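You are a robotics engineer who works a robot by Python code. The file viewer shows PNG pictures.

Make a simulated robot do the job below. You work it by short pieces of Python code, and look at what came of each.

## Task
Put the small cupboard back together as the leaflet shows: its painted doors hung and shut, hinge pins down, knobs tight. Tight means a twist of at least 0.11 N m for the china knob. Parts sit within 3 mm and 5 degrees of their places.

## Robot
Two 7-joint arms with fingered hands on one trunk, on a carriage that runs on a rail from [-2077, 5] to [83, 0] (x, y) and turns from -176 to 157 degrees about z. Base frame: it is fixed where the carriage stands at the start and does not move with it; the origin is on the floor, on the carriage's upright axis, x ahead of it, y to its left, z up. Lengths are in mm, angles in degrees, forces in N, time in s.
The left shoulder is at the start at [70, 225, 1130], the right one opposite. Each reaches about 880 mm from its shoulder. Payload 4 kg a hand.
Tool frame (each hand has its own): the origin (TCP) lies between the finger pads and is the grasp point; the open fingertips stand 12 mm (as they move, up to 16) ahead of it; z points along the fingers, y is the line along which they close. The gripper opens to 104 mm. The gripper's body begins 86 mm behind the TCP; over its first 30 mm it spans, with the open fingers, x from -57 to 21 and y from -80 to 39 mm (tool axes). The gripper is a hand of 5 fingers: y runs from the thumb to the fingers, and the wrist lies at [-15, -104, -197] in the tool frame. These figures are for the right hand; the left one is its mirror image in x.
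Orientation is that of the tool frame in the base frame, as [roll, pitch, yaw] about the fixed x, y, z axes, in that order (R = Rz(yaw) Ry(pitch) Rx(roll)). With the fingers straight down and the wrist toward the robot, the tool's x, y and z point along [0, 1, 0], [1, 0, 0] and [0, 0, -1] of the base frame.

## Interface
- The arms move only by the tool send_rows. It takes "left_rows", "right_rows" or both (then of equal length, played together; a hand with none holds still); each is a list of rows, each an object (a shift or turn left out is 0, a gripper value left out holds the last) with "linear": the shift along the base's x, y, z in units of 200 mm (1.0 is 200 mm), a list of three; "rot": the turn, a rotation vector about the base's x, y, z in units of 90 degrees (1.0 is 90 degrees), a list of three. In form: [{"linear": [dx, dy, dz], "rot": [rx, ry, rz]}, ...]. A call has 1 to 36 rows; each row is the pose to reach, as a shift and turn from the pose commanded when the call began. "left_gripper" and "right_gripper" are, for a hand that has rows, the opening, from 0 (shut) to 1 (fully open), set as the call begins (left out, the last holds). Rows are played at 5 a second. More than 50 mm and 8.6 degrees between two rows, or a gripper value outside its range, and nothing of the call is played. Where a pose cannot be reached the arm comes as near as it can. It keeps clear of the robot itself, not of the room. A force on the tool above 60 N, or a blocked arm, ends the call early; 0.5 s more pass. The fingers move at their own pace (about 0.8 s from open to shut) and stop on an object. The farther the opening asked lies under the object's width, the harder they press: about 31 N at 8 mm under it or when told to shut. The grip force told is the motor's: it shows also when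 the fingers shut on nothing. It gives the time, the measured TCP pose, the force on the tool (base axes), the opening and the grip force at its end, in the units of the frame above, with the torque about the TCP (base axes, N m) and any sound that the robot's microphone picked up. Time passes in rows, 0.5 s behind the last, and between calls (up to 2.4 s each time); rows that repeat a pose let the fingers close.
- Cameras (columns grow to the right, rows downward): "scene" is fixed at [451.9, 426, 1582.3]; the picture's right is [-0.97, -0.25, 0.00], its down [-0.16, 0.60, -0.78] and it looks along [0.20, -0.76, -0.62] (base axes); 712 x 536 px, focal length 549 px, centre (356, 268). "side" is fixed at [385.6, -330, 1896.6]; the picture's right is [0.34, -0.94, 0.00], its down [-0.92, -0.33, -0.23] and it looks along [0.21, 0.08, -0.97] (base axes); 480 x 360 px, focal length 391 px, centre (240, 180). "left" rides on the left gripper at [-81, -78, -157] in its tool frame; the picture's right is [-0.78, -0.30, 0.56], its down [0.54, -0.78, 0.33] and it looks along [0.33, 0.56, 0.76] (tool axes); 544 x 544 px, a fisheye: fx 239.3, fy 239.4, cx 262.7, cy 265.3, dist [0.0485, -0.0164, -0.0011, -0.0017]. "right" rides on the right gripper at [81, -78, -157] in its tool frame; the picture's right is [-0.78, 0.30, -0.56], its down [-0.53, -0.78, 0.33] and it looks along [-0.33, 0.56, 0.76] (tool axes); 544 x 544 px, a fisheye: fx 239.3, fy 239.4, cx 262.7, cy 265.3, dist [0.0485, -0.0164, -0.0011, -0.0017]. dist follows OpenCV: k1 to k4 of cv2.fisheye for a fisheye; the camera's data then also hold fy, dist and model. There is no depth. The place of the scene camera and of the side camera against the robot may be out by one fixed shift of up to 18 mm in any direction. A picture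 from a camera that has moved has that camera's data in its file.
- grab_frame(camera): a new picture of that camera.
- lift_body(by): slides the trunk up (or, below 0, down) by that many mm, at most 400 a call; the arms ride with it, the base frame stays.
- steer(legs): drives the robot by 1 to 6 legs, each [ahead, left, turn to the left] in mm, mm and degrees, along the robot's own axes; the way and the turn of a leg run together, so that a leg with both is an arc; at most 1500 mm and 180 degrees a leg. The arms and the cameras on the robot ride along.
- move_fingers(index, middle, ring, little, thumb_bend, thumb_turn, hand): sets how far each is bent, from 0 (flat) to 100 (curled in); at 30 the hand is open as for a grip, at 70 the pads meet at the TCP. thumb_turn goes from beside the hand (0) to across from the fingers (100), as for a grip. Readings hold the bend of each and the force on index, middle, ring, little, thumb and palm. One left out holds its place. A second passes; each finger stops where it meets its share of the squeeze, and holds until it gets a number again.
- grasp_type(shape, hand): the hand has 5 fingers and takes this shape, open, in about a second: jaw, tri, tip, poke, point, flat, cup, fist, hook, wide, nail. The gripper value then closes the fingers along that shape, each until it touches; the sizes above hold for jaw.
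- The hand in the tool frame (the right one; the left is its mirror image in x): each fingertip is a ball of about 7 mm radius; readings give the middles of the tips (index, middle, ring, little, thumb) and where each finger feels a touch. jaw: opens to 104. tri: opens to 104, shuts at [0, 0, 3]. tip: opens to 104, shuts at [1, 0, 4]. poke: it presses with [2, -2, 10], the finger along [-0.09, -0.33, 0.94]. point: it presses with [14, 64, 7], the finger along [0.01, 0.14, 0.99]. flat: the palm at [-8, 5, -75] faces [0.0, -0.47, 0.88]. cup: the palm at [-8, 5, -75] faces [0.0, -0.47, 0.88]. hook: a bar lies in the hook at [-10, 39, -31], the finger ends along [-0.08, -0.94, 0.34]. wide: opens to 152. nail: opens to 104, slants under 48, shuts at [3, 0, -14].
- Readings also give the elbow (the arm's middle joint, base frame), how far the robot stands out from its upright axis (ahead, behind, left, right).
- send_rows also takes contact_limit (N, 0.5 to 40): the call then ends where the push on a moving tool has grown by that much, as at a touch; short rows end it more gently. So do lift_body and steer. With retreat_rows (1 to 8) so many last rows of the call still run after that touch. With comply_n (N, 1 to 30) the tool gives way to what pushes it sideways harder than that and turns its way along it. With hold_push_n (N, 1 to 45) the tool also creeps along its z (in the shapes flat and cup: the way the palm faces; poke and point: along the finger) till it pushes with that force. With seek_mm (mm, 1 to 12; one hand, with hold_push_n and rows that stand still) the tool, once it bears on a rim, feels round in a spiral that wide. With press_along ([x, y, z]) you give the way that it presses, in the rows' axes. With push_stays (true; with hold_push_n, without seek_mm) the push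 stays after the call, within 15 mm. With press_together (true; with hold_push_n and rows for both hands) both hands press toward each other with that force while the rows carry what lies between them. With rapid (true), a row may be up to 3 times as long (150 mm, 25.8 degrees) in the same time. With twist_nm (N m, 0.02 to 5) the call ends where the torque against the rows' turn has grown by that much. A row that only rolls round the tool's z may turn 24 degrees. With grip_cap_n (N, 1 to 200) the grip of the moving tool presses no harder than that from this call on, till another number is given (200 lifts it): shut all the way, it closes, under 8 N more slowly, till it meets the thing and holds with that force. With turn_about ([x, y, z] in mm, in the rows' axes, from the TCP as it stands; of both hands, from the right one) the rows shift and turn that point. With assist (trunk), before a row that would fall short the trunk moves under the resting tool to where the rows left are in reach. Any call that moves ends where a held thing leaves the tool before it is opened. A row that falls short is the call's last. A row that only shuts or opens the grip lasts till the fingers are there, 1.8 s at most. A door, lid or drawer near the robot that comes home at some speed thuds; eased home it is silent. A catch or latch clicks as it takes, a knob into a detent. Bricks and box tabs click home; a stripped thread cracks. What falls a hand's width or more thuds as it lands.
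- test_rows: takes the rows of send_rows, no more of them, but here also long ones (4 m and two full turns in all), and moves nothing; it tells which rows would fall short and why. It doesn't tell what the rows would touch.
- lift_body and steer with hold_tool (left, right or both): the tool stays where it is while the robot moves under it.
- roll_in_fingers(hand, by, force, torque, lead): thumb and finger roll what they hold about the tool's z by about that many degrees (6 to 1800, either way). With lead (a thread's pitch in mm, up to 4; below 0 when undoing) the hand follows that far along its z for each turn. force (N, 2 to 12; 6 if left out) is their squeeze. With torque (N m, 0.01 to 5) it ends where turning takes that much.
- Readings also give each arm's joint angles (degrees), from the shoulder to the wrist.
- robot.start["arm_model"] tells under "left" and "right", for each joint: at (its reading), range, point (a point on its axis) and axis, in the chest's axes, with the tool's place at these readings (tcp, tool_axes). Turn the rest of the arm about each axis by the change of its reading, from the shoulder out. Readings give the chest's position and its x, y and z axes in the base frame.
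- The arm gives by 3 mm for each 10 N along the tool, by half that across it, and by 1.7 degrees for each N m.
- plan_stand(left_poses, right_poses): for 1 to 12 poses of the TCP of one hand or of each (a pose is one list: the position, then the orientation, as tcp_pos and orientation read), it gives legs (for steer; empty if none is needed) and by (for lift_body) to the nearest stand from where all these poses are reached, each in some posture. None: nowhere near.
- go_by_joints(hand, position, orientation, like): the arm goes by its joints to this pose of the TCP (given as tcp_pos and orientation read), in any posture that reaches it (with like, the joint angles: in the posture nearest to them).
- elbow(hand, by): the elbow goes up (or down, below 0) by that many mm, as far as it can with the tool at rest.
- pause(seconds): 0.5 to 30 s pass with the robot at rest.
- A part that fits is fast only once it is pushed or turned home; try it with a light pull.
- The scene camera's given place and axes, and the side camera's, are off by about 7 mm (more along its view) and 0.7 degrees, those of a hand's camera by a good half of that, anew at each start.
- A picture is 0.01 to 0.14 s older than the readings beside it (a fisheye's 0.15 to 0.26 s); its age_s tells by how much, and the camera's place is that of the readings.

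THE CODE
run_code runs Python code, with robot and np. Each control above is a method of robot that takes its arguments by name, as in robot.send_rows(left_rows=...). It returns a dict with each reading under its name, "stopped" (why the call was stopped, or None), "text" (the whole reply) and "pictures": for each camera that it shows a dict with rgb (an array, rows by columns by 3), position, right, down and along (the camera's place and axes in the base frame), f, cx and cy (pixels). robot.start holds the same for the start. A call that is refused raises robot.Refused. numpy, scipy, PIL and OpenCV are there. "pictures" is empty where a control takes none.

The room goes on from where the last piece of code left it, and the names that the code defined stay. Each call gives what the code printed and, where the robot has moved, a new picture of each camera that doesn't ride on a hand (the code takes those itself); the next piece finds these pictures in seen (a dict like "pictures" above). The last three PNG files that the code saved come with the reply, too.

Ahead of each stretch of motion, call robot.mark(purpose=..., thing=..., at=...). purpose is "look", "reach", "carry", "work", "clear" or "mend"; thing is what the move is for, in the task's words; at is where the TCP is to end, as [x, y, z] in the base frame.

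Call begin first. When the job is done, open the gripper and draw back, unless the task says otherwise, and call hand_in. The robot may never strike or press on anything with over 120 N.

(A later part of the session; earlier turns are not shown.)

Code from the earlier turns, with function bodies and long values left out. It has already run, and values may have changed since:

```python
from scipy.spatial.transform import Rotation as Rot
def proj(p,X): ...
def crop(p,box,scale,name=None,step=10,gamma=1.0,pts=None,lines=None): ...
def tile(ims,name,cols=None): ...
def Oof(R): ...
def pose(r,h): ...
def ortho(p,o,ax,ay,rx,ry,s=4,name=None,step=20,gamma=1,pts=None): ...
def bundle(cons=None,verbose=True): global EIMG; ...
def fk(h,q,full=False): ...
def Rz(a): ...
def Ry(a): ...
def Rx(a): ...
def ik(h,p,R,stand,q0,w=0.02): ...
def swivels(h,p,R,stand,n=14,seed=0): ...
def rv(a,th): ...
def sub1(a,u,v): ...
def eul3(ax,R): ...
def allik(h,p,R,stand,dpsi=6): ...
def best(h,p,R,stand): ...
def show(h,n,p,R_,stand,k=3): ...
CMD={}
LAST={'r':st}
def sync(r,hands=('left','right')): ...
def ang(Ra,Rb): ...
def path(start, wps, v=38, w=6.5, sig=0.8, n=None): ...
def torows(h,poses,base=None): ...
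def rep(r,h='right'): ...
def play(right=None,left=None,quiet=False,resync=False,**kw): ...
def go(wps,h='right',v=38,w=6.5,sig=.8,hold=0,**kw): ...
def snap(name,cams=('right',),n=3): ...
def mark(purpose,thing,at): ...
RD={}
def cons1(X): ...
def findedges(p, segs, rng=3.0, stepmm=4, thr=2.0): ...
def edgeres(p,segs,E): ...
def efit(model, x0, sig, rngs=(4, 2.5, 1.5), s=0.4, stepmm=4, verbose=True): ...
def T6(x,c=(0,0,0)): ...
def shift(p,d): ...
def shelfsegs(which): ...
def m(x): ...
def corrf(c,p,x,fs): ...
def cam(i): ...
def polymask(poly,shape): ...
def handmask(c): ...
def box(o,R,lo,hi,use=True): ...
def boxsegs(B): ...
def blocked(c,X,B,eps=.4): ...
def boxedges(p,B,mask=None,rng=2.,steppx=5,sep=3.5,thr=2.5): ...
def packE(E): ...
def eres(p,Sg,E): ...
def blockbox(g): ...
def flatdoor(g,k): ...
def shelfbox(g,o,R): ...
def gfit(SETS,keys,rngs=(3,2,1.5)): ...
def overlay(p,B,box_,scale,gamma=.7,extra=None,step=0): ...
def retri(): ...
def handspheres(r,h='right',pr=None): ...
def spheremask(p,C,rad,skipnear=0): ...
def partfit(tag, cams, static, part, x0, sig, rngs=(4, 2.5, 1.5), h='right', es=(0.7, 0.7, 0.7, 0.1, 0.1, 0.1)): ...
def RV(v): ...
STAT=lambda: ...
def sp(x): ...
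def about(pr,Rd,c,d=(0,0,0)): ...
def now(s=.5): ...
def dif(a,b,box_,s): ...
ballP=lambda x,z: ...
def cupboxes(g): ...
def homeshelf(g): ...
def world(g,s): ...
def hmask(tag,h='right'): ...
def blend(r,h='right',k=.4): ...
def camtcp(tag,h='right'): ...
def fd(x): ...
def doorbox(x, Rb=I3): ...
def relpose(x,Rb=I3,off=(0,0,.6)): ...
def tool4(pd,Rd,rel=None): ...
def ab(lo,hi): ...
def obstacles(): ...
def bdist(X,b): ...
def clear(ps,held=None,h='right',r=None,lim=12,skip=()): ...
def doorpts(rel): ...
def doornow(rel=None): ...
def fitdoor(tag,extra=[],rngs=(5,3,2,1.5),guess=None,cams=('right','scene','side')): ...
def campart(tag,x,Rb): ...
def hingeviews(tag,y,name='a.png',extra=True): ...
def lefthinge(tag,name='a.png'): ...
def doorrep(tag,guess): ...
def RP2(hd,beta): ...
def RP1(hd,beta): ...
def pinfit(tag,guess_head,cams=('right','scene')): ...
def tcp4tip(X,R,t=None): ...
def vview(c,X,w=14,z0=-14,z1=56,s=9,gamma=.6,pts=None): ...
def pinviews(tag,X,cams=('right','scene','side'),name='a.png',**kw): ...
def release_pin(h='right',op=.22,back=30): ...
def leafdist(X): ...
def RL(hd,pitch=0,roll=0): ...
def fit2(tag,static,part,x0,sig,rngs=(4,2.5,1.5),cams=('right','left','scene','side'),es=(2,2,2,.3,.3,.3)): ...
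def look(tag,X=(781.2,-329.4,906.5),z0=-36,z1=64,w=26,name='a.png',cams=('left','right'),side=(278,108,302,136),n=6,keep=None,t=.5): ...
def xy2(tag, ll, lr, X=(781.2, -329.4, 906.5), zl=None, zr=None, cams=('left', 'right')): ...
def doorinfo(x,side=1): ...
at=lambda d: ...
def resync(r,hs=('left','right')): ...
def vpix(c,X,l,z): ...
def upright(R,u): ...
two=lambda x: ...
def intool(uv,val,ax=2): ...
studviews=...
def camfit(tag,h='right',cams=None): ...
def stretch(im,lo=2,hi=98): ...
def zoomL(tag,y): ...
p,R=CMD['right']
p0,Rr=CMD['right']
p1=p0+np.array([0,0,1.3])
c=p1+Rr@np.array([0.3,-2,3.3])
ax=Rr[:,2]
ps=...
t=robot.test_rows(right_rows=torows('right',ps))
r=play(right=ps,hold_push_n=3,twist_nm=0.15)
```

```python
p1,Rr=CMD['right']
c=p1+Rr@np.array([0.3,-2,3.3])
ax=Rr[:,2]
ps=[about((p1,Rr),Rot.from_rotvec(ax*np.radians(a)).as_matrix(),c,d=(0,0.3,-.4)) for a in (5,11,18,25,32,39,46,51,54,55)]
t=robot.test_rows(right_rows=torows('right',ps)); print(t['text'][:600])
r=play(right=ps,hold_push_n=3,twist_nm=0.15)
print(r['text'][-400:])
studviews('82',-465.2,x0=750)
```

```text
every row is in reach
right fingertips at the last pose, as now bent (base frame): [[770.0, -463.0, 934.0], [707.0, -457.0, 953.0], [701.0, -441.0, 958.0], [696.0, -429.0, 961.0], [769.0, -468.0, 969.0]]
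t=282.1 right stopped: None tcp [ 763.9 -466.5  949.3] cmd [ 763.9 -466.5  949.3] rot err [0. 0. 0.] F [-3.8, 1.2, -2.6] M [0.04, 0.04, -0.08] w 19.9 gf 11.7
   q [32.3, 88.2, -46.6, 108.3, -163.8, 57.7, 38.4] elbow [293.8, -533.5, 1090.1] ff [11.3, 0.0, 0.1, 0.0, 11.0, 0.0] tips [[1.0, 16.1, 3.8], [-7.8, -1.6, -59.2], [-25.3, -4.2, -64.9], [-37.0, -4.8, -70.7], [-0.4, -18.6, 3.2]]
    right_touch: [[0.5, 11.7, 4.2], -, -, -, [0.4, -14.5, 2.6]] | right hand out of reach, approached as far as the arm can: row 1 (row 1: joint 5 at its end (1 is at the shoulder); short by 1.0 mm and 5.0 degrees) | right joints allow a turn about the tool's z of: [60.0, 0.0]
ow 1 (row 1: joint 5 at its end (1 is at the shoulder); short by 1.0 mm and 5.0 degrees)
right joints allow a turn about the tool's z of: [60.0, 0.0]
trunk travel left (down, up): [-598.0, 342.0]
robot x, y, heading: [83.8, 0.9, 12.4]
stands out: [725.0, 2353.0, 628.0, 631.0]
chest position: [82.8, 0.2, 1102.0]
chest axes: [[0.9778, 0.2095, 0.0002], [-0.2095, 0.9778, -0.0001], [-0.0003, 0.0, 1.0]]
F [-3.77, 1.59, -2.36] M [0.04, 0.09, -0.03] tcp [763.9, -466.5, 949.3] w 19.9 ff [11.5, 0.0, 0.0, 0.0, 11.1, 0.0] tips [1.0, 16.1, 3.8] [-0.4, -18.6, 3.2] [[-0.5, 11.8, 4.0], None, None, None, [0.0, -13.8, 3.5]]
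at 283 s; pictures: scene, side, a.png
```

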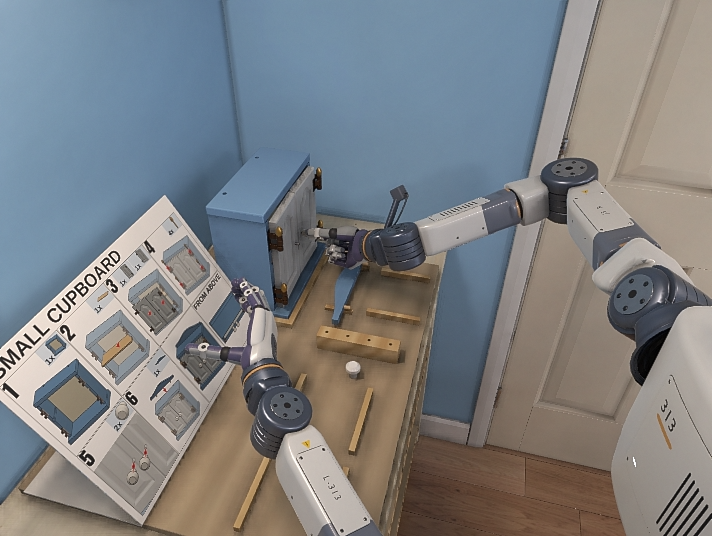

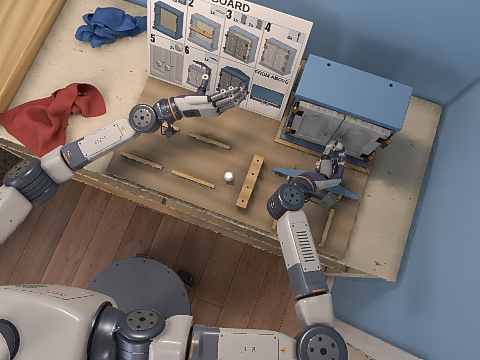

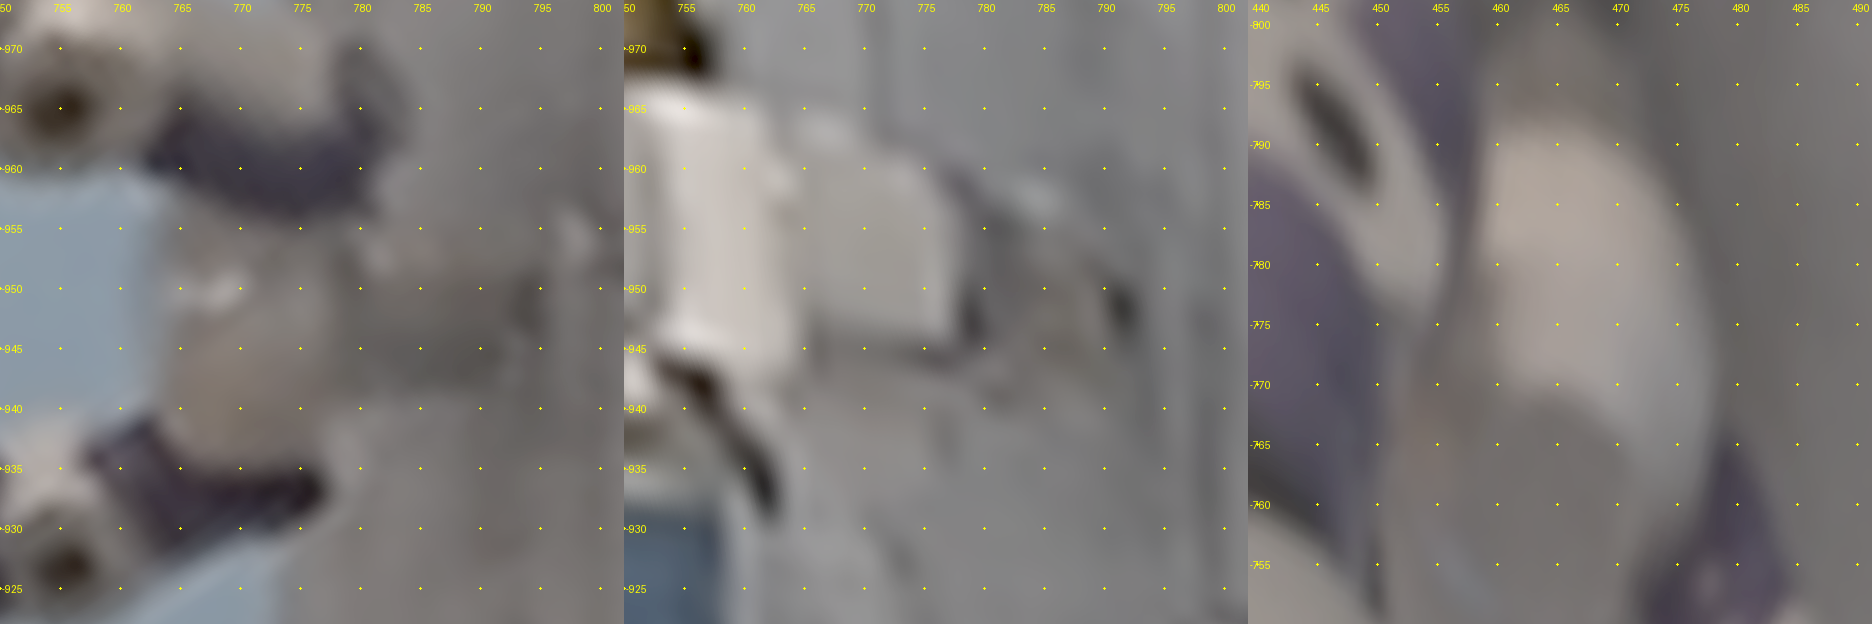

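```python
p1,Rr=CMD['right']; c=p1+Rr@np.array([0.3,-2,3.3]); ax=Rr[:,2]
stand=(83.5,12.2,1102)
for a in (0,20,45,70,90,115):
    p,R_=about((p1,Rr),Rot.from_rotvec(ax*np.radians(a)).as_matrix(),c)
    o=[x for x in allik('right',p,R_,stand,8)]
    o=[x for x in o if x[1][5]>0]
    o.sort(key=lambda x:x[2][2])
    print('roll',45+a)
    for x in o[::2]: print('    m%d'%x[0],x[1].round().astype(int).tolist(),x[2].round().astype(int).tolist())
```

```text
roll 45
    m0 [80, -15, 95, 109, 164, 56, -128] [506, -69, 1042]
    m0 [-28, 95, 10, 109, -164, 56, 46] [302, -529, 1119]
roll 65
    m1 [15, 31, 30, 107, -163, 78, -23] [328, -364, 830]
    m6 [8, 42, 24, 107, -157, 73, -11] [301, -422, 860]
    m11 [1, 54, 19, 107, -152, 67, 2] [282, -471, 906]
    m1 [63, -9, 75, 107, 162, 77, -89] [490, -110, 951]
    m4 [69, -10, 81, 107, 159, 75, -96] [501, -100, 983]
    m7 [75, -11, 87, 107, 157, 73, -102] [510, -94, 1017]
    m9 [82, -11, 93, 107, 154, 70, -108] [517, -92, 1052]
    m12 [88, -10, 99, 107, 152, 67, -115] [521, -95, 1086]
    m13 [94, -9, 105, 107, 150, 64, -121] [524, -102, 1121]
    m15 [100, -7, 111, 107, 149, 60, -127] [523, -113, 1155]
    m16 [106, -4, 116, 107, 147, 57, -134] [520, -128, 1186]
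    m17 [111, -1, 122, 107, 147, 53, -141] [515, -147, 1216]
    m17 [116, 2, 127, 107, 147, 50, -148] [508, -169, 1242]
    m15 [121, 6, 131, 107, 147, 46, -155] [498, -193, 1266]
    m0 [138, 25, 147, 107, 158, 33, 168] [442, -311, 1317]
roll 90
    m8 [28, 22, 42, 103, -156, 91, -25] [383, -308, 834]
    m3 [32, 17, 46, 103, -161, 93, -31] [402, -280, 839]
    m21 [15, 36, 32, 103, -143, 81, -8] [328, -392, 848]
    m28 [7, 47, 27, 103, -135, 73, 2] [298, -444, 880]
    m34 [-1, 58, 24, 103, -129, 63, 11] [275, -487, 927]
    m2 [69, -3, 79, 103, 161, 93, -75] [513, -142, 985]
    m7 [75, -3, 85, 103, 156, 91, -81] [522, -135, 1017]
    m12 [81, -4, 90, 103, 151, 88, -87] [528, -132, 1051]
    m17 [87, -3, 96, 103, 147, 85, -92] [532, -133, 1085]
    m1 [-64, 84, 59, 103, -120, 37, 34] [261, -540, 1085]
    m41 [51, 96, -62, 103, -120, 31, 40] [266, -539, 1119]
    m41 [17, 100, -34, 103, -122, 25, 47] [273, -534, 1152]
    m38 [3, 105, -25, 103, -125, 20, 56] [283, -525, 1183]
    m30 [-5, 111, -23, 103, -133, 15, 70] [295, -513, 1213]
    m13 [-11, 116, -23, 103, -150, 11, 92] [309, -497, 1239]
    m16 [126, 14, 130, 103, 124, 53, -126] [486, -241, 1282]
    m12 [130, 18, 134, 103, 122, 48, -130] [471, -267, 1298]
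    m8 [-29, 138, -30, 103, 125, 20, -162] [379, -406, 1310]
    m3 [-33, 143, -32, 103, 122, 26, -153] [398, -379, 1317]
roll 115
    m22 [26, 28, 44, 96, -136, 92, -6] [375, -343, 844]
    m18 [31, 24, 48, 96, -142, 96, -11] [395, -317, 847]
    m14 [35, 20, 51, 96, -147, 100, -16] [415, -293, 854]
    m10 [40, 17, 55, 96, -154, 103, -21] [435, -270, 865]
    m3 [45, 14, 60, 96, -160, 105, -27] [454, -249, 880]
    m47 [-1, 56, 29, 96, -109, 61, 13] [274, -483, 920]
    m47 [-12, 66, 27, 96, -100, 50, 17] [257, -515, 973]
    m0 [149, 104, -146, 96, -91, 37, 19] [249, -535, 1034]
    m6 [79, 4, 89, 96, 158, 105, -65] [532, -177, 1036]
    m16 [-50, 81, 47, 96, -86, 31, 19] [250, -540, 1066]
    m46 [92, 96, -100, 96, -79, 25, 17] [253, -541, 1098]
    m47 [44, 98, -58, 96, -70, 19, 13] [259, -539, 1130]
    m45 [18, 102, -38, 96, -56, 14, 3] [268, -534, 1160]
    m40 [4, 106, -31, 96, -29, 10, -19] [279, -525, 1189]
    m35 [-4, 111, -28, 96, 14, 9, -57] [293, -512, 1216]
    m30 [-11, 117, -27, 96, 48, 12, -86] [308, -497, 1240]
    m25 [-16, 122, -28, 96, 66, 17, -100] [325, -479, 1261]
    m20 [-21, 127, -30, 96, 76, 23, -105] [344, -459, 1278]
    m15 [-26, 132, -31, 96, 84, 29, -108] [363, -436, 1291]
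    m10 [-30, 137, -34, 96, 89, 35, -109] [383, -413, 1300]
    m9 [136, 30, 137, 96, 103, 53, -106] [443, -337, 1300]
    m3 [145, 39, 144, 96, 94, 41, -108] [403, -388, 1305]
    m6 [141, 34, 141, 96, 99, 47, -107] [423, -363, 1305]
roll 135
    m25 [23, 32, 45, 90, -120, 89, 6] [362, -365, 849]
    m31 [19, 36, 42, 90, -114, 84, 9] [342, -388, 853]
    m36 [14, 40, 39, 90, -109, 79, 11] [324, -411, 861]
    m42 [10, 44, 36, 90, -104, 73, 13] [306, -433, 873]
    m47 [5, 49, 34, 90, -99, 67, 14] [291, -454, 889]
    m53 [1, 53, 31, 90, -94, 61, 15] [277, -474, 908]
    m53 [-4, 58, 30, 90, -89, 56, 15] [266, -492, 930]
    m49 [-16, 68, 29, 90, -76, 44, 13] [251, -520, 983]
    m3 [144, 103, -144, 90, -60, 33, 6] [246, -537, 1041]
    m2 [81, 9, 93, 90, 161, 113, -51] [535, -209, 1046]
    m9 [-56, 81, 50, 90, -49, 28, 0] [249, -541, 1072]
    m50 [84, 96, -96, 90, -35, 25, -10] [254, -541, 1102]
    m49 [39, 98, -57, 90, -17, 22, -24] [261, -539, 1131]
    m45 [14, 102, -39, 90, 3, 21, -39] [272, -533, 1160]
    m40 [1, 106, -32, 90, 23, 23, -55] [284, -524, 1186]
    m36 [-8, 111, -29, 90, 40, 26, -67] [299, -512, 1210]
    m31 [-15, 116, -29, 90, 53, 30, -75] [316, -498, 1232]
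    m26 [-20, 120, -29, 90, 63, 35, -81] [334, -481, 1250]
    m21 [-25, 125, -31, 90, 72, 40, -85] [353, -462, 1264]
    m17 [-30, 130, -33, 90, 79, 46, -87] [373, -441, 1275]
    m12 [-35, 135, -35, 90, 85, 52, -88] [394, -419, 1282]
    m3 [-44, 143, -41, 90, 96, 63, -88] [434, -374, 1282]
    m8 [-39, 139, -38, 90, 90, 57, -89] [414, -397, 1284]
roll 160
    m27 [24, 31, 49, 84, -106, 87, 18] [364, -361, 848]
    m22 [29, 28, 53, 84, -112, 93, 16] [384, -341, 850]
    m17 [33, 25, 57, 84, -118, 98, 14] [404, -321, 856]
    m12 [38, 22, 61, 84, -124, 102, 11] [424, -303, 865]
    m8 [43, 20, 66, 84, -131, 107, 7] [443, -287, 879]
    m4 [48, 18, 70, 84, -138, 111, 3] [461, -273, 895]
    m1 [53, 16, 75, 84, -145, 114, -1] [478, -261, 915]
    m53 [-12, 64, 27, 84, -54, 45, 10] [252, -510, 960]
    m40 [-25, 73, 26, 84, -33, 38, -2] [247, -530, 1013]
    m7 [128, 98, -139, 84, -7, 34, -20] [254, -540, 1069]
    m40 [88, 95, -106, 84, 7, 34, -30] [261, -540, 1097]
    m0 [96, 19, 112, 84, 146, 114, -48] [534, -263, 1125]
    m4 [101, 21, 117, 84, 138, 111, -53] [529, -275, 1150]
    m8 [105, 23, 121, 84, 131, 107, -57] [522, -290, 1173]
    m12 [110, 26, 125, 84, 124, 102, -60] [511, -307, 1194]
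    m17 [115, 29, 129, 84, 118, 98, -63] [499, -325, 1212]
    m14 [119, 33, 133, 84, 112, 93, -66] [484, -345, 1227]
    m3 [-56, 144, -44, 84, 106, 87, -67] [467, -365, 1238]
    m19 [-38, 127, -32, 84, 83, 66, -69] [391, -448, 1245]
    m7 [128, 40, 140, 84, 100, 82, -69] [450, -386, 1246]
    m1 [137, 49, 146, 84, 89, 71, -70] [411, -428, 1249]
    m4 [133, 44, 143, 84, 95, 77, -69] [431, -407, 1249]
at 283 s; pictures: none, as the robot has not moved
```

```python
p1,Rr=CMD['right']
c=p1+Rr@np.array([0.3,-2,3.3])
ax=Rr[:,2]
ps=[about((p1,Rr),Rot.from_rotvec(ax*np.radians(a)).as_matrix(),c,d=(-.2,0.2,-.3)) for a in (2,5,9,13,17,20)]
r=play(right=ps,twist_nm=0.15)
print(r['text'][-400:])
```

```text
t=284.2 right stopped: None tcp [ 764.9 -465.8  949.9] cmd [ 763.7 -465.7  948.7] rot err [-0.8 -0.6 -0.3] F [-2.6, 0.6, -1.6] M [-0.01, 0.03, -0.06] w 19.8 gf 12.2
   q [32.7, 91.9, -45.5, 106.9, -148.9, 46.6, 45.2] elbow [282.5, -535.3, 1107.8] ff [12.0, 0.0, 0.1, 0.1, 10.8, 0.1] tips [[1.0, 16.1, 3.8], [-7.8, -1.6, -59.2], [-25.3, -4.2, -64.9], [-37.0, -4.8, -70.7], [-0.4, -18.6, 3.2]]
    right_touch: [[0.2, 12.1, 3.3], -, -, -, [1.0, -13.8, 2.7]] | right joints allow a turn about the tool's z of: [40.0, -10.0]
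[32.7, 91.9, -45.5, 106.9, -148.9, 46.6, 45.2]
right_elbow: [282.5, -535.3, 1107.8]
right joints allow a turn about the tool's z of: [40.0, -10.0]
trunk travel left (down, up): [-598.0, 342.0]
robot x, y, heading: [83.8, 0.9, 12.4]
stands out: [725.0, 2353.0, 628.0, 626.0]
chest position: [82.7, 0.1, 1102.0]
chest axes: [[0.9778, 0.2095, 0.0003], [-0.2095, 0.9778, 0.0001], [-0.0003, -0.0001, 1.0]]
at 284 s; pictures: scene, side
```

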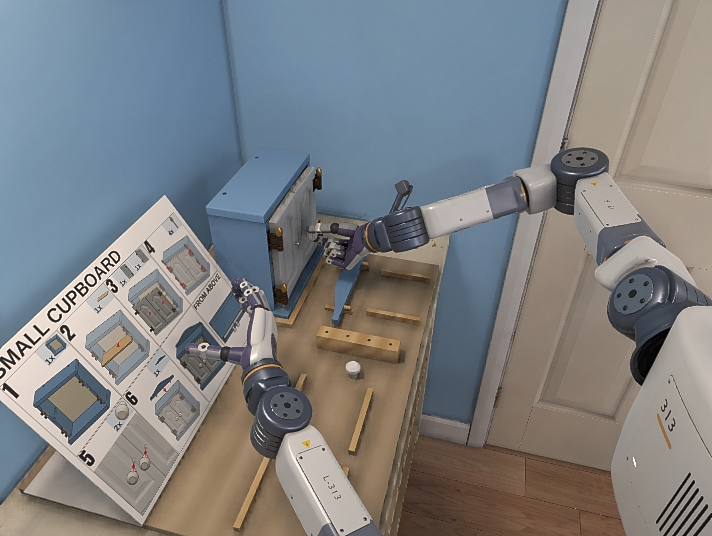

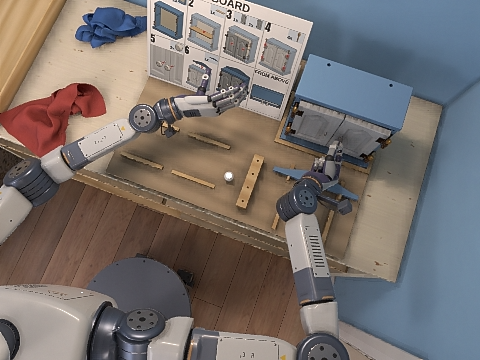

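```python
p1,Rr=CMD['right']
c=p1+Rr@np.array([0.3,-2,3.3])
ax=Rr[:,2]
ps=[about((p1,Rr),Rot.from_rotvec(ax*np.radians(a)).as_matrix(),c,d=(0,0,-.2)) for a in (4,10,17,24,31,38,45,51,54,55)]
t=robot.test_rows(right_rows=torows('right',ps)); print(t['text'][:300])
r=play(right=ps,hold_push_n=3,twist_nm=0.15)
print(r['text'][-400:])
studviews('83',-465.2,x0=750)
```

```text
every row is in reach
right fingertips at the last pose, as now bent (base frame): [[770.0, -457.0, 936.0], [707.0, -458.0, 956.0], [701.0, -444.0, 966.0], [696.0, -434.0, 973.0], [769.0, -474.0, 967.0]]
t=286.6 right stopped: None tcp [ 765.6 -463.5  949.6] cmd [ 763.7 -463.8  948.9] rot err [-0.5 -0.2 -0.7] F [-2.2, 0.1, -2.0] M [-0.02, 0.06, 0.04] w 19.0 gf 11.8
   q [37.9, 97.7, -53.5, 94.9, -59.0, 17.8, 5.9] elbow [261.7, -538.1, 1133.1] ff [12.3, 0.0, 0.0, 0.0, 10.9, 0.0] tips [[0.3, 16.3, 4.9], [-7.8, -1.6, -59.2], [-25.3, -4.2, -64.9], [-37.0, -4.8, -70.7], [1.6, -18.8, 1.5]]
    right_touch: [[0.1, 11.6, 3.8], -, -, -, [1.7, -13.2, 3.3]] | right joints allow a turn about the tool's z of: [0.0, 0.0]
 angles: [37.9, 97.7, -53.5, 94.9, -59.0, 17.8, 5.9]
right_elbow: [261.7, -538.1, 1133.1]
right joints allow a turn about the tool's z of: [0.0, 0.0]
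trunk travel left (down, up): [-598.0, 342.0]
robot x, y, heading: [83.8, 0.9, 12.4]
stands out: [725.0, 2353.0, 628.0, 644.0]
chest position: [82.7, 0.1, 1102.0]
chest axes: [[0.9778, 0.2095, 0.0003], [-0.2095, 0.9778, 0.0], [-0.0003, -0.0001, 1.0]]
F [-3.08, -0.13, -0.82] M [0.0, 0.03, 0.03] tcp [765.8, -463.5, 949.5] w 20.2 ff [12.3, 0.1, 0.1, 0.0, 11.5, 0.1] tips [0.3, 16.3, 4.9] [1.6, -18.8, 1.5] [[-0.2, 11.2, 4.0], None, None, None, [2.5, -13.0, 2.9]]
at 287 s; pictures: scene, side, a.png
```

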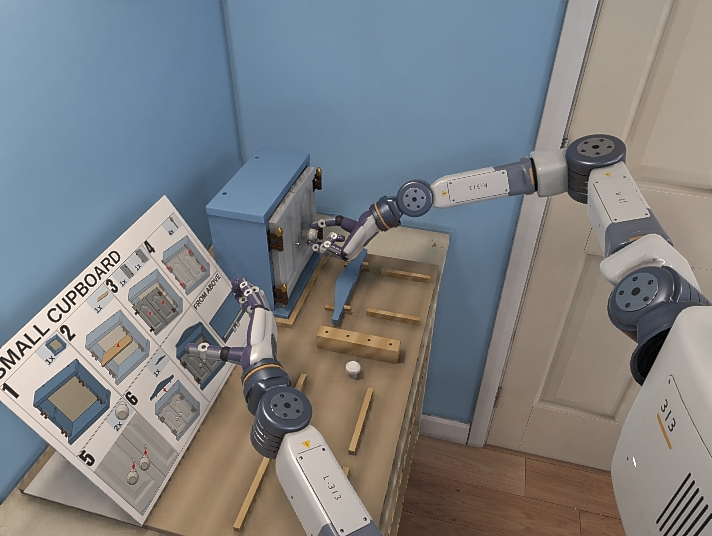

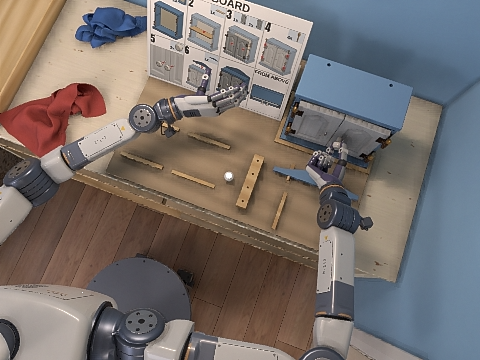

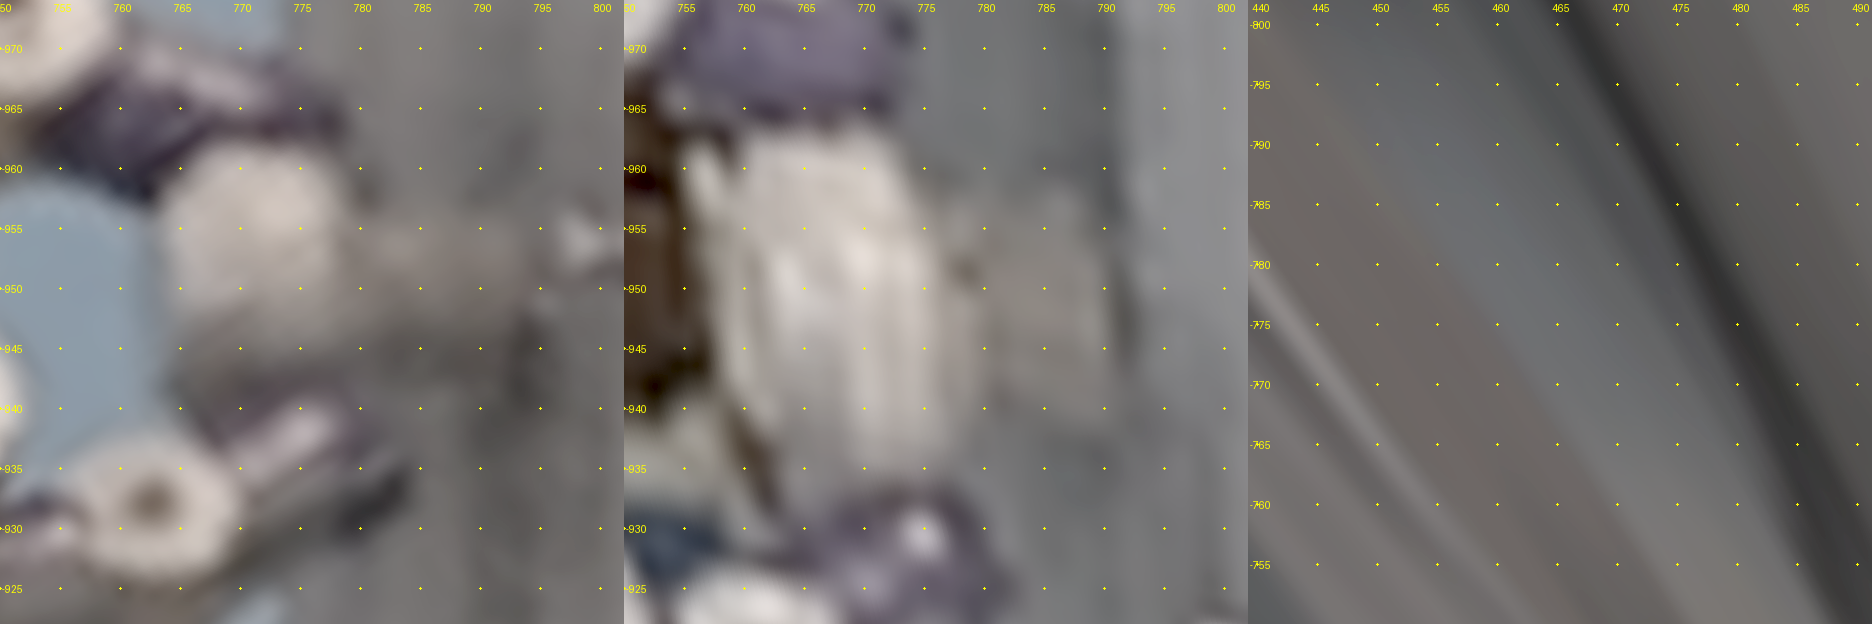

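```python
r=robot.roll_in_fingers(hand='right',by=900,force=10,torque=0.15,lead=0.8); LAST['r']=r
print(r['text'][-1500:])
resync(r,('right',))
studviews('84',-465.2,x0=750)
```

```text
time: 344.0
left_tcp_pos: [818.0, -141.9, 989.2]
left_orientation: [92.5, -79.9, 72.8]
left_ft_force: [-0.1, 0.1, 0.0]
left_moment: [-0.02, -0.01, 0.0]
left_grip_width: 103.6
left_grip_force: 0.0
left_shape: jaw
left_bend: [30.0, 30.0, 30.0, 30.0, 30.0, 97.0]
left_finger forces: [0.0, 0.0, 0.0, 0.0, 0.1, 0.0]
left_fingertips: [[-5.7, 57.7, 2.8], [10.6, 59.5, 4.5], [28.4, 60.2, -0.3], [42.5, 57.2, -18.8], [-0.2, -58.9, 1.9]]
left_joint angles: [62.3, -10.7, -62.3, 54.9, -56.4, 7.9, 24.3]
left_elbow: [410.7, 217.4, 954.3]
right_tcp_pos: [770.1, -461.3, 950.9]
right_orientation: [-90.9, 31.2, -90.5]
right_ft_force: [-1.2, 2.5, 0.8]
right_moment: [0.09, 0.01, 0.04]
right_grip_width: 42.0
right_grip_force: 0.1
right_shape: tip
right_bend: [52.0, 93.0, 95.0, 96.0, 54.0, 100.0]
right_finger forces: [2.7, 0.0, 0.0, 0.0, 0.1, 0.1]
right_fingertips: [[-0.5, 28.6, 4.1], [-9.1, -4.0, -47.6], [-25.0, -6.7, -56.5], [-35.7, -8.7, -61.6], [-1.2, -29.0, 2.6]]
right_touch: [[1.7, 31.4, 11.7], -, -, -, -]
right_joint angles: [38.1, 96.6, -52.5, 93.5, -56.9, 20.1, 4.5]
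right_elbow: [264.6, -537.0, 1128.1]
trunk travel left (down, up): [-598.0, 342.0]
robot x, y, heading: [83.8, 0.9, 12.4]
stands out: [725.0, 2353.0, 628.0, 648.0]
chest position: [82.9, 0.7, 1102.0]
chest axes: [[0.9778, 0.2095, 0.0], [-0.2095, 0.9778, -0.0005], [-0.0001, 0.0005, 1.0]]
fingers rolled: 890.0
strokes: 23
stopped: the twist at the wrist rose to the torque asked for
F [-0.39, 3.12, 0.24] M [0.07, -0.03, -0.01] tcp [770.4, -461.0, 950.8] w 42.8 ff [3.4, 0.1, 0.0, 0.0, 0.4, 0.0] tips [-0.5, 28.6, 4.1] [-1.2, -29.0, 2.6] [[3.7, 30.0, 11.7], None, None, None, [-0.9, -31.6, 12.3]]
at 345 s; pictures: scene, side, a.png
```

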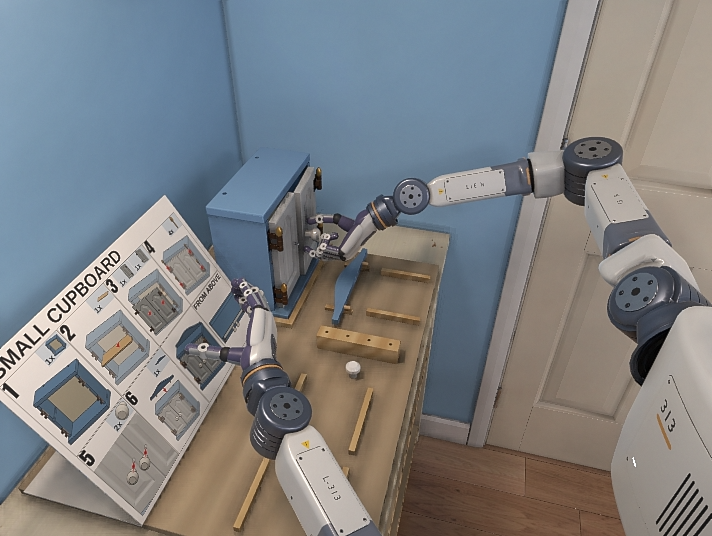

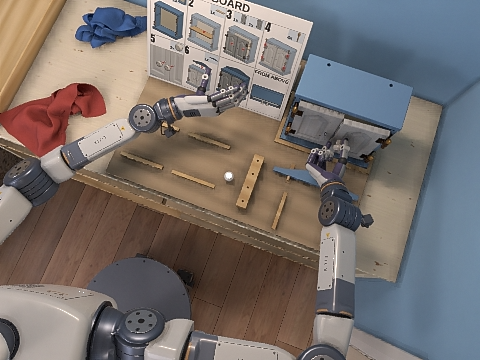

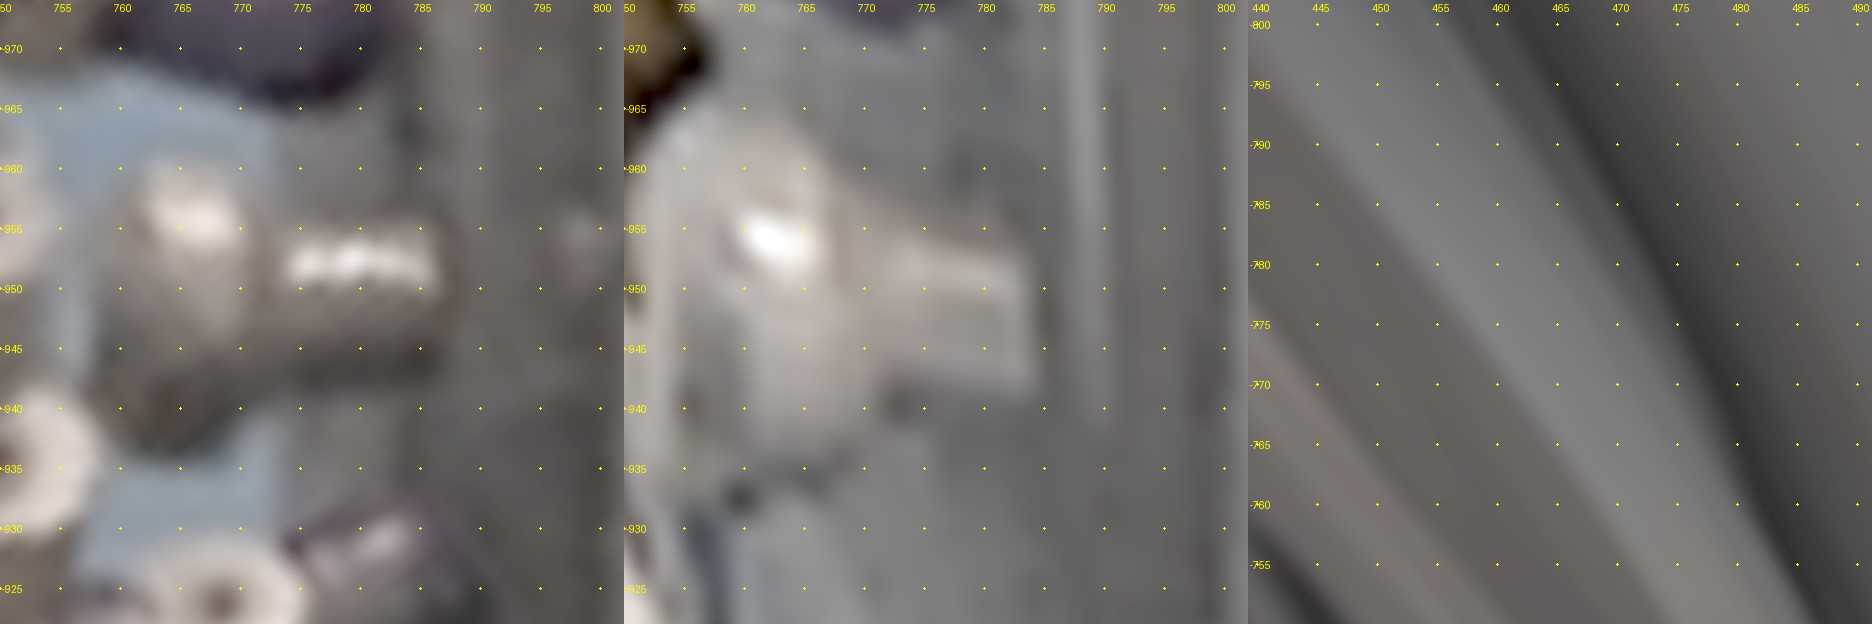

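```python
snap('84',('side','scene','left','right'),n=6)
tile([crop(cam('side84'),(270,45,420,195),6,step=20,gamma=.7),crop(cam('scene84'),(230,140,380,330),5,step=20,gamma=.7)],'a.png')
from PIL import Image
Image.fromarray(np.hstack([np.array(Image.fromarray(np.clip(cam(c+'84')['rgb'],0,255).astype(np.uint8)).resize((950,950),Image.BICUBIC)) for c in ('left','right')])).save('b.png')
```

```text
at 345 s; pictures: a.png, b.png
```

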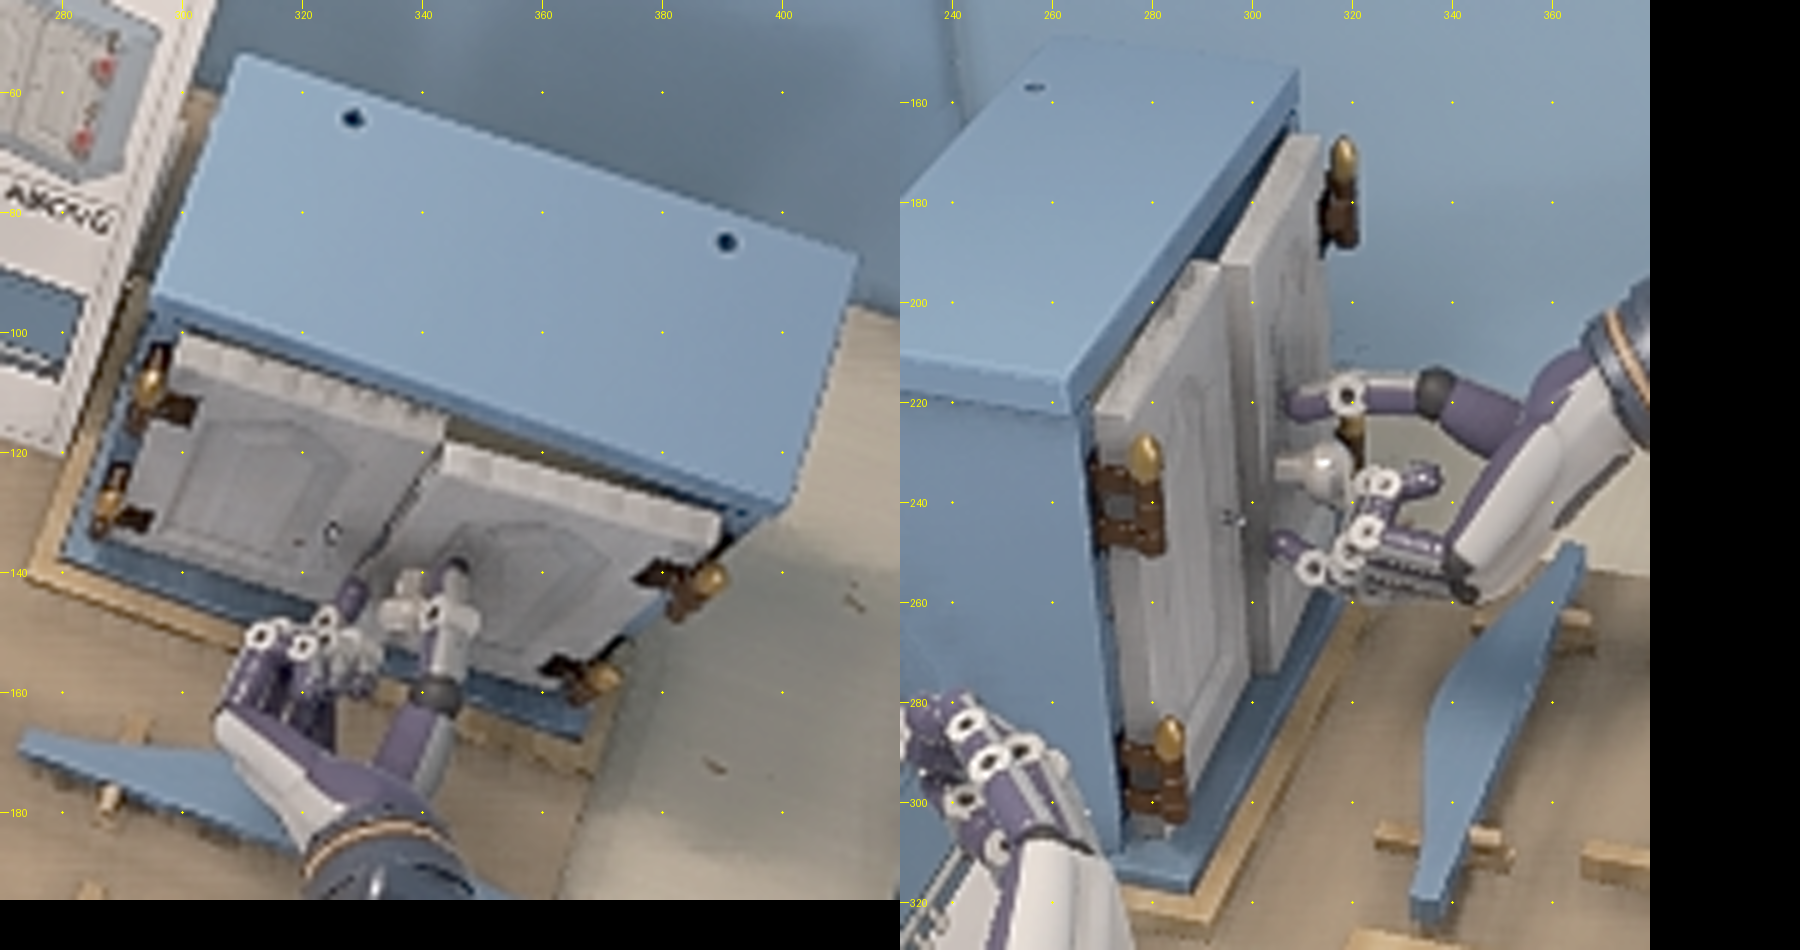

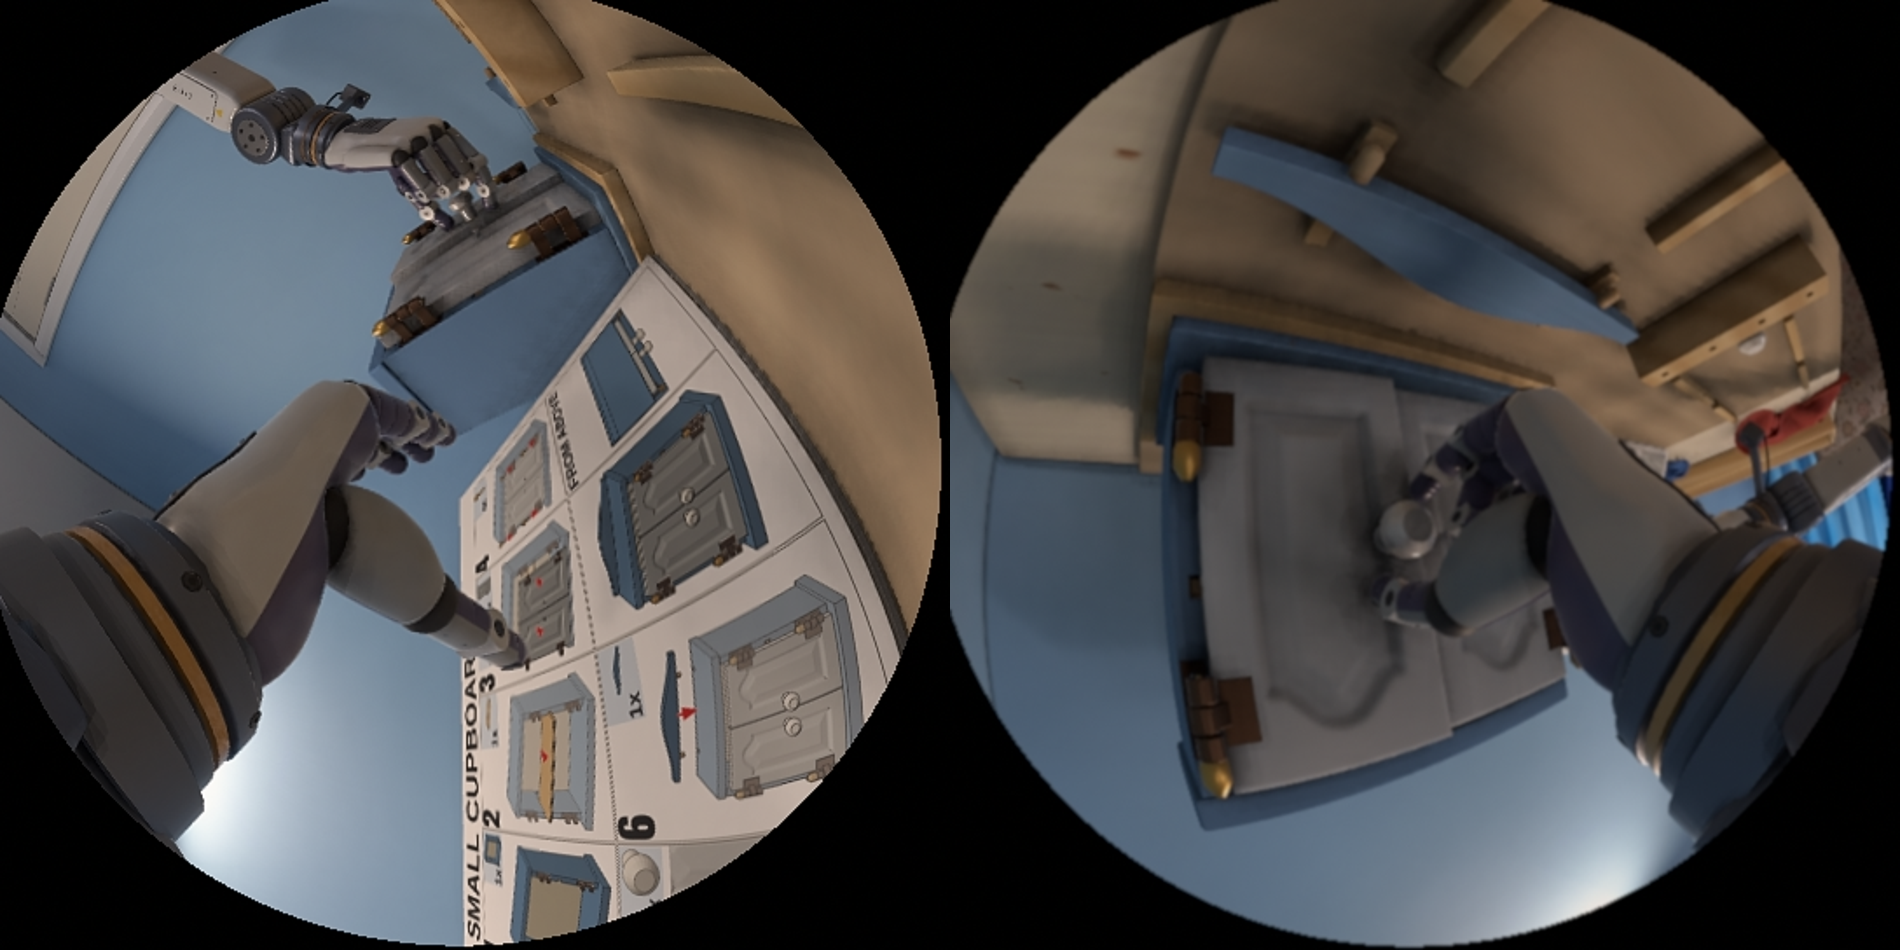

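```python
def knobrings(E,axis,n=40):
    axis=np.array(axis,float)/np.linalg.norm(axis); u=np.cross(axis,[0,0,1.]); 
    if np.linalg.norm(u)<.1: u=np.array([1.,0,0])
    u/=np.linalg.norm(u); v=np.cross(axis,u); a=np.linspace(0,2*np.pi,n)
    return [np.array(E)+axis*h+rr*(np.outer(np.cos(a),u)+np.outer(np.sin(a),v)) for h,rr in ((0,7.25),(16,13),(23,13),(29,7.5))]
EIMG['left84']=EIMG['left74']
K=knobrings((786.2,-465,948.4),(-1,-.03,0))
ims=[]
for c,w,s in (('right',32,9),('left',20,14),('side',13,22),('scene',14,20)):
    p=cam(c+'84'); u,v=proj(p,np.array([[770,-465,948.]]))[0].astype(int)
    ims.append(crop(p,(u-w,v-w,u+w,v+w),s,step=0,gamma=.6,lines=K))
tile(ims[:2],'a.png'); tile(ims[2:],'b.png')
print(RD['84']['right_tcp_pos'],cam('right84')['position'])
```

```text
[770.4, -461.0, 950.8] [ 607.95 -573.74  981.62]
at 345 s; pictures: a.png, b.png
```

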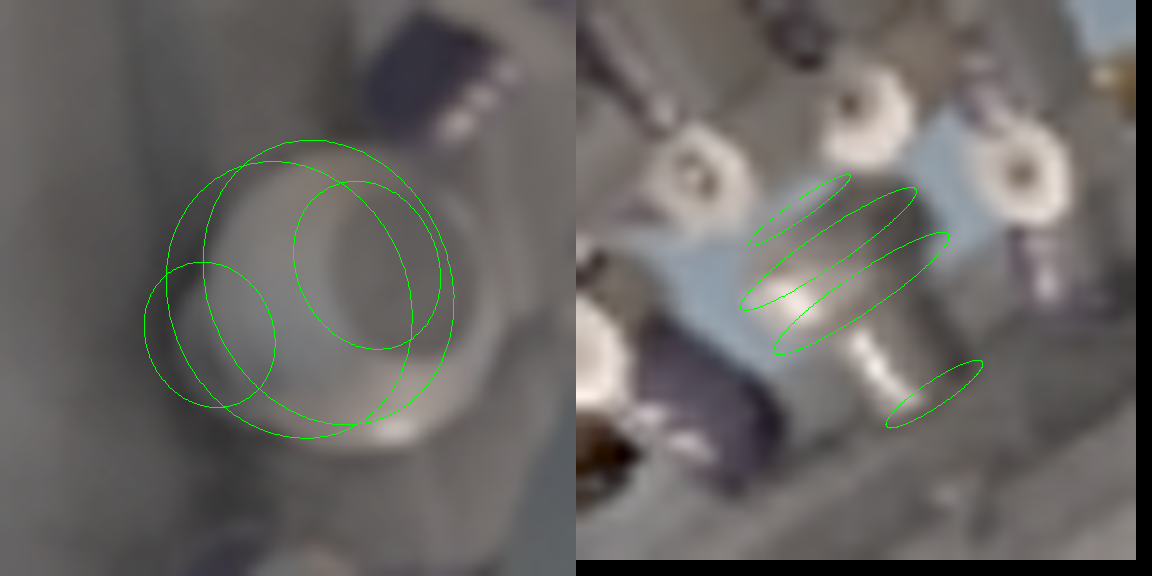

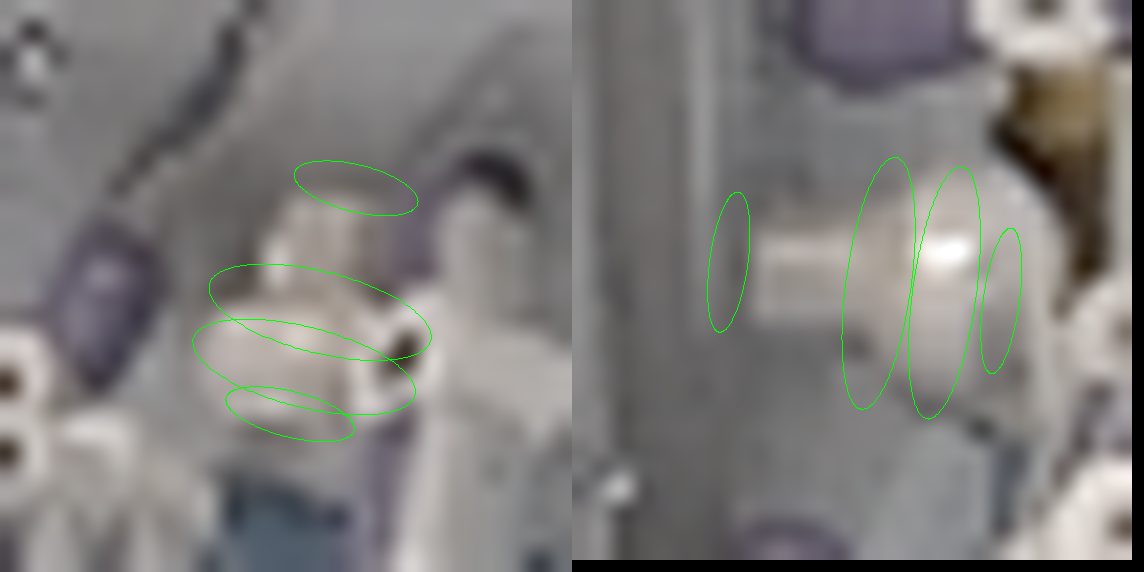

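```python
def toolcam(tag):
    # right camera expressed in the tool frame
    p=dict(cam('right'+tag)); P,Rt=pose(RD[tag],'right')
    for k in ('right','down','along'): p[k]=Rt.T@np.array(p[k])
    p['position']=Rt.T@(np.array(p['position'])-P); return p
t83,t84=toolcam('83'),toolcam('84'); print(t83['position'],t84['position'],t83['along'],t84['along'])
t84b=dict(t83); t84b['rgb']=t84['rgb']
ims=[crop(t83,(225,265,295,335),11,step=10,gamma=.6,lines=knobrings((0.9,-1.3,22.7),(0,0,-1))),
     crop(t84b,(225,265,295,335),11,step=10,gamma=.6,lines=knobrings((0.9+3,-1.3,22.7-10.6),(0,0,-1)))]
tile(ims,'a.png')
```

```text
[  84.23  -84.3  -163.86] [  81.29  -82.95 -162.98] [-0.33  0.56  0.76] [-0.33  0.55  0.76]
at 345 s; pictures: a.png
```

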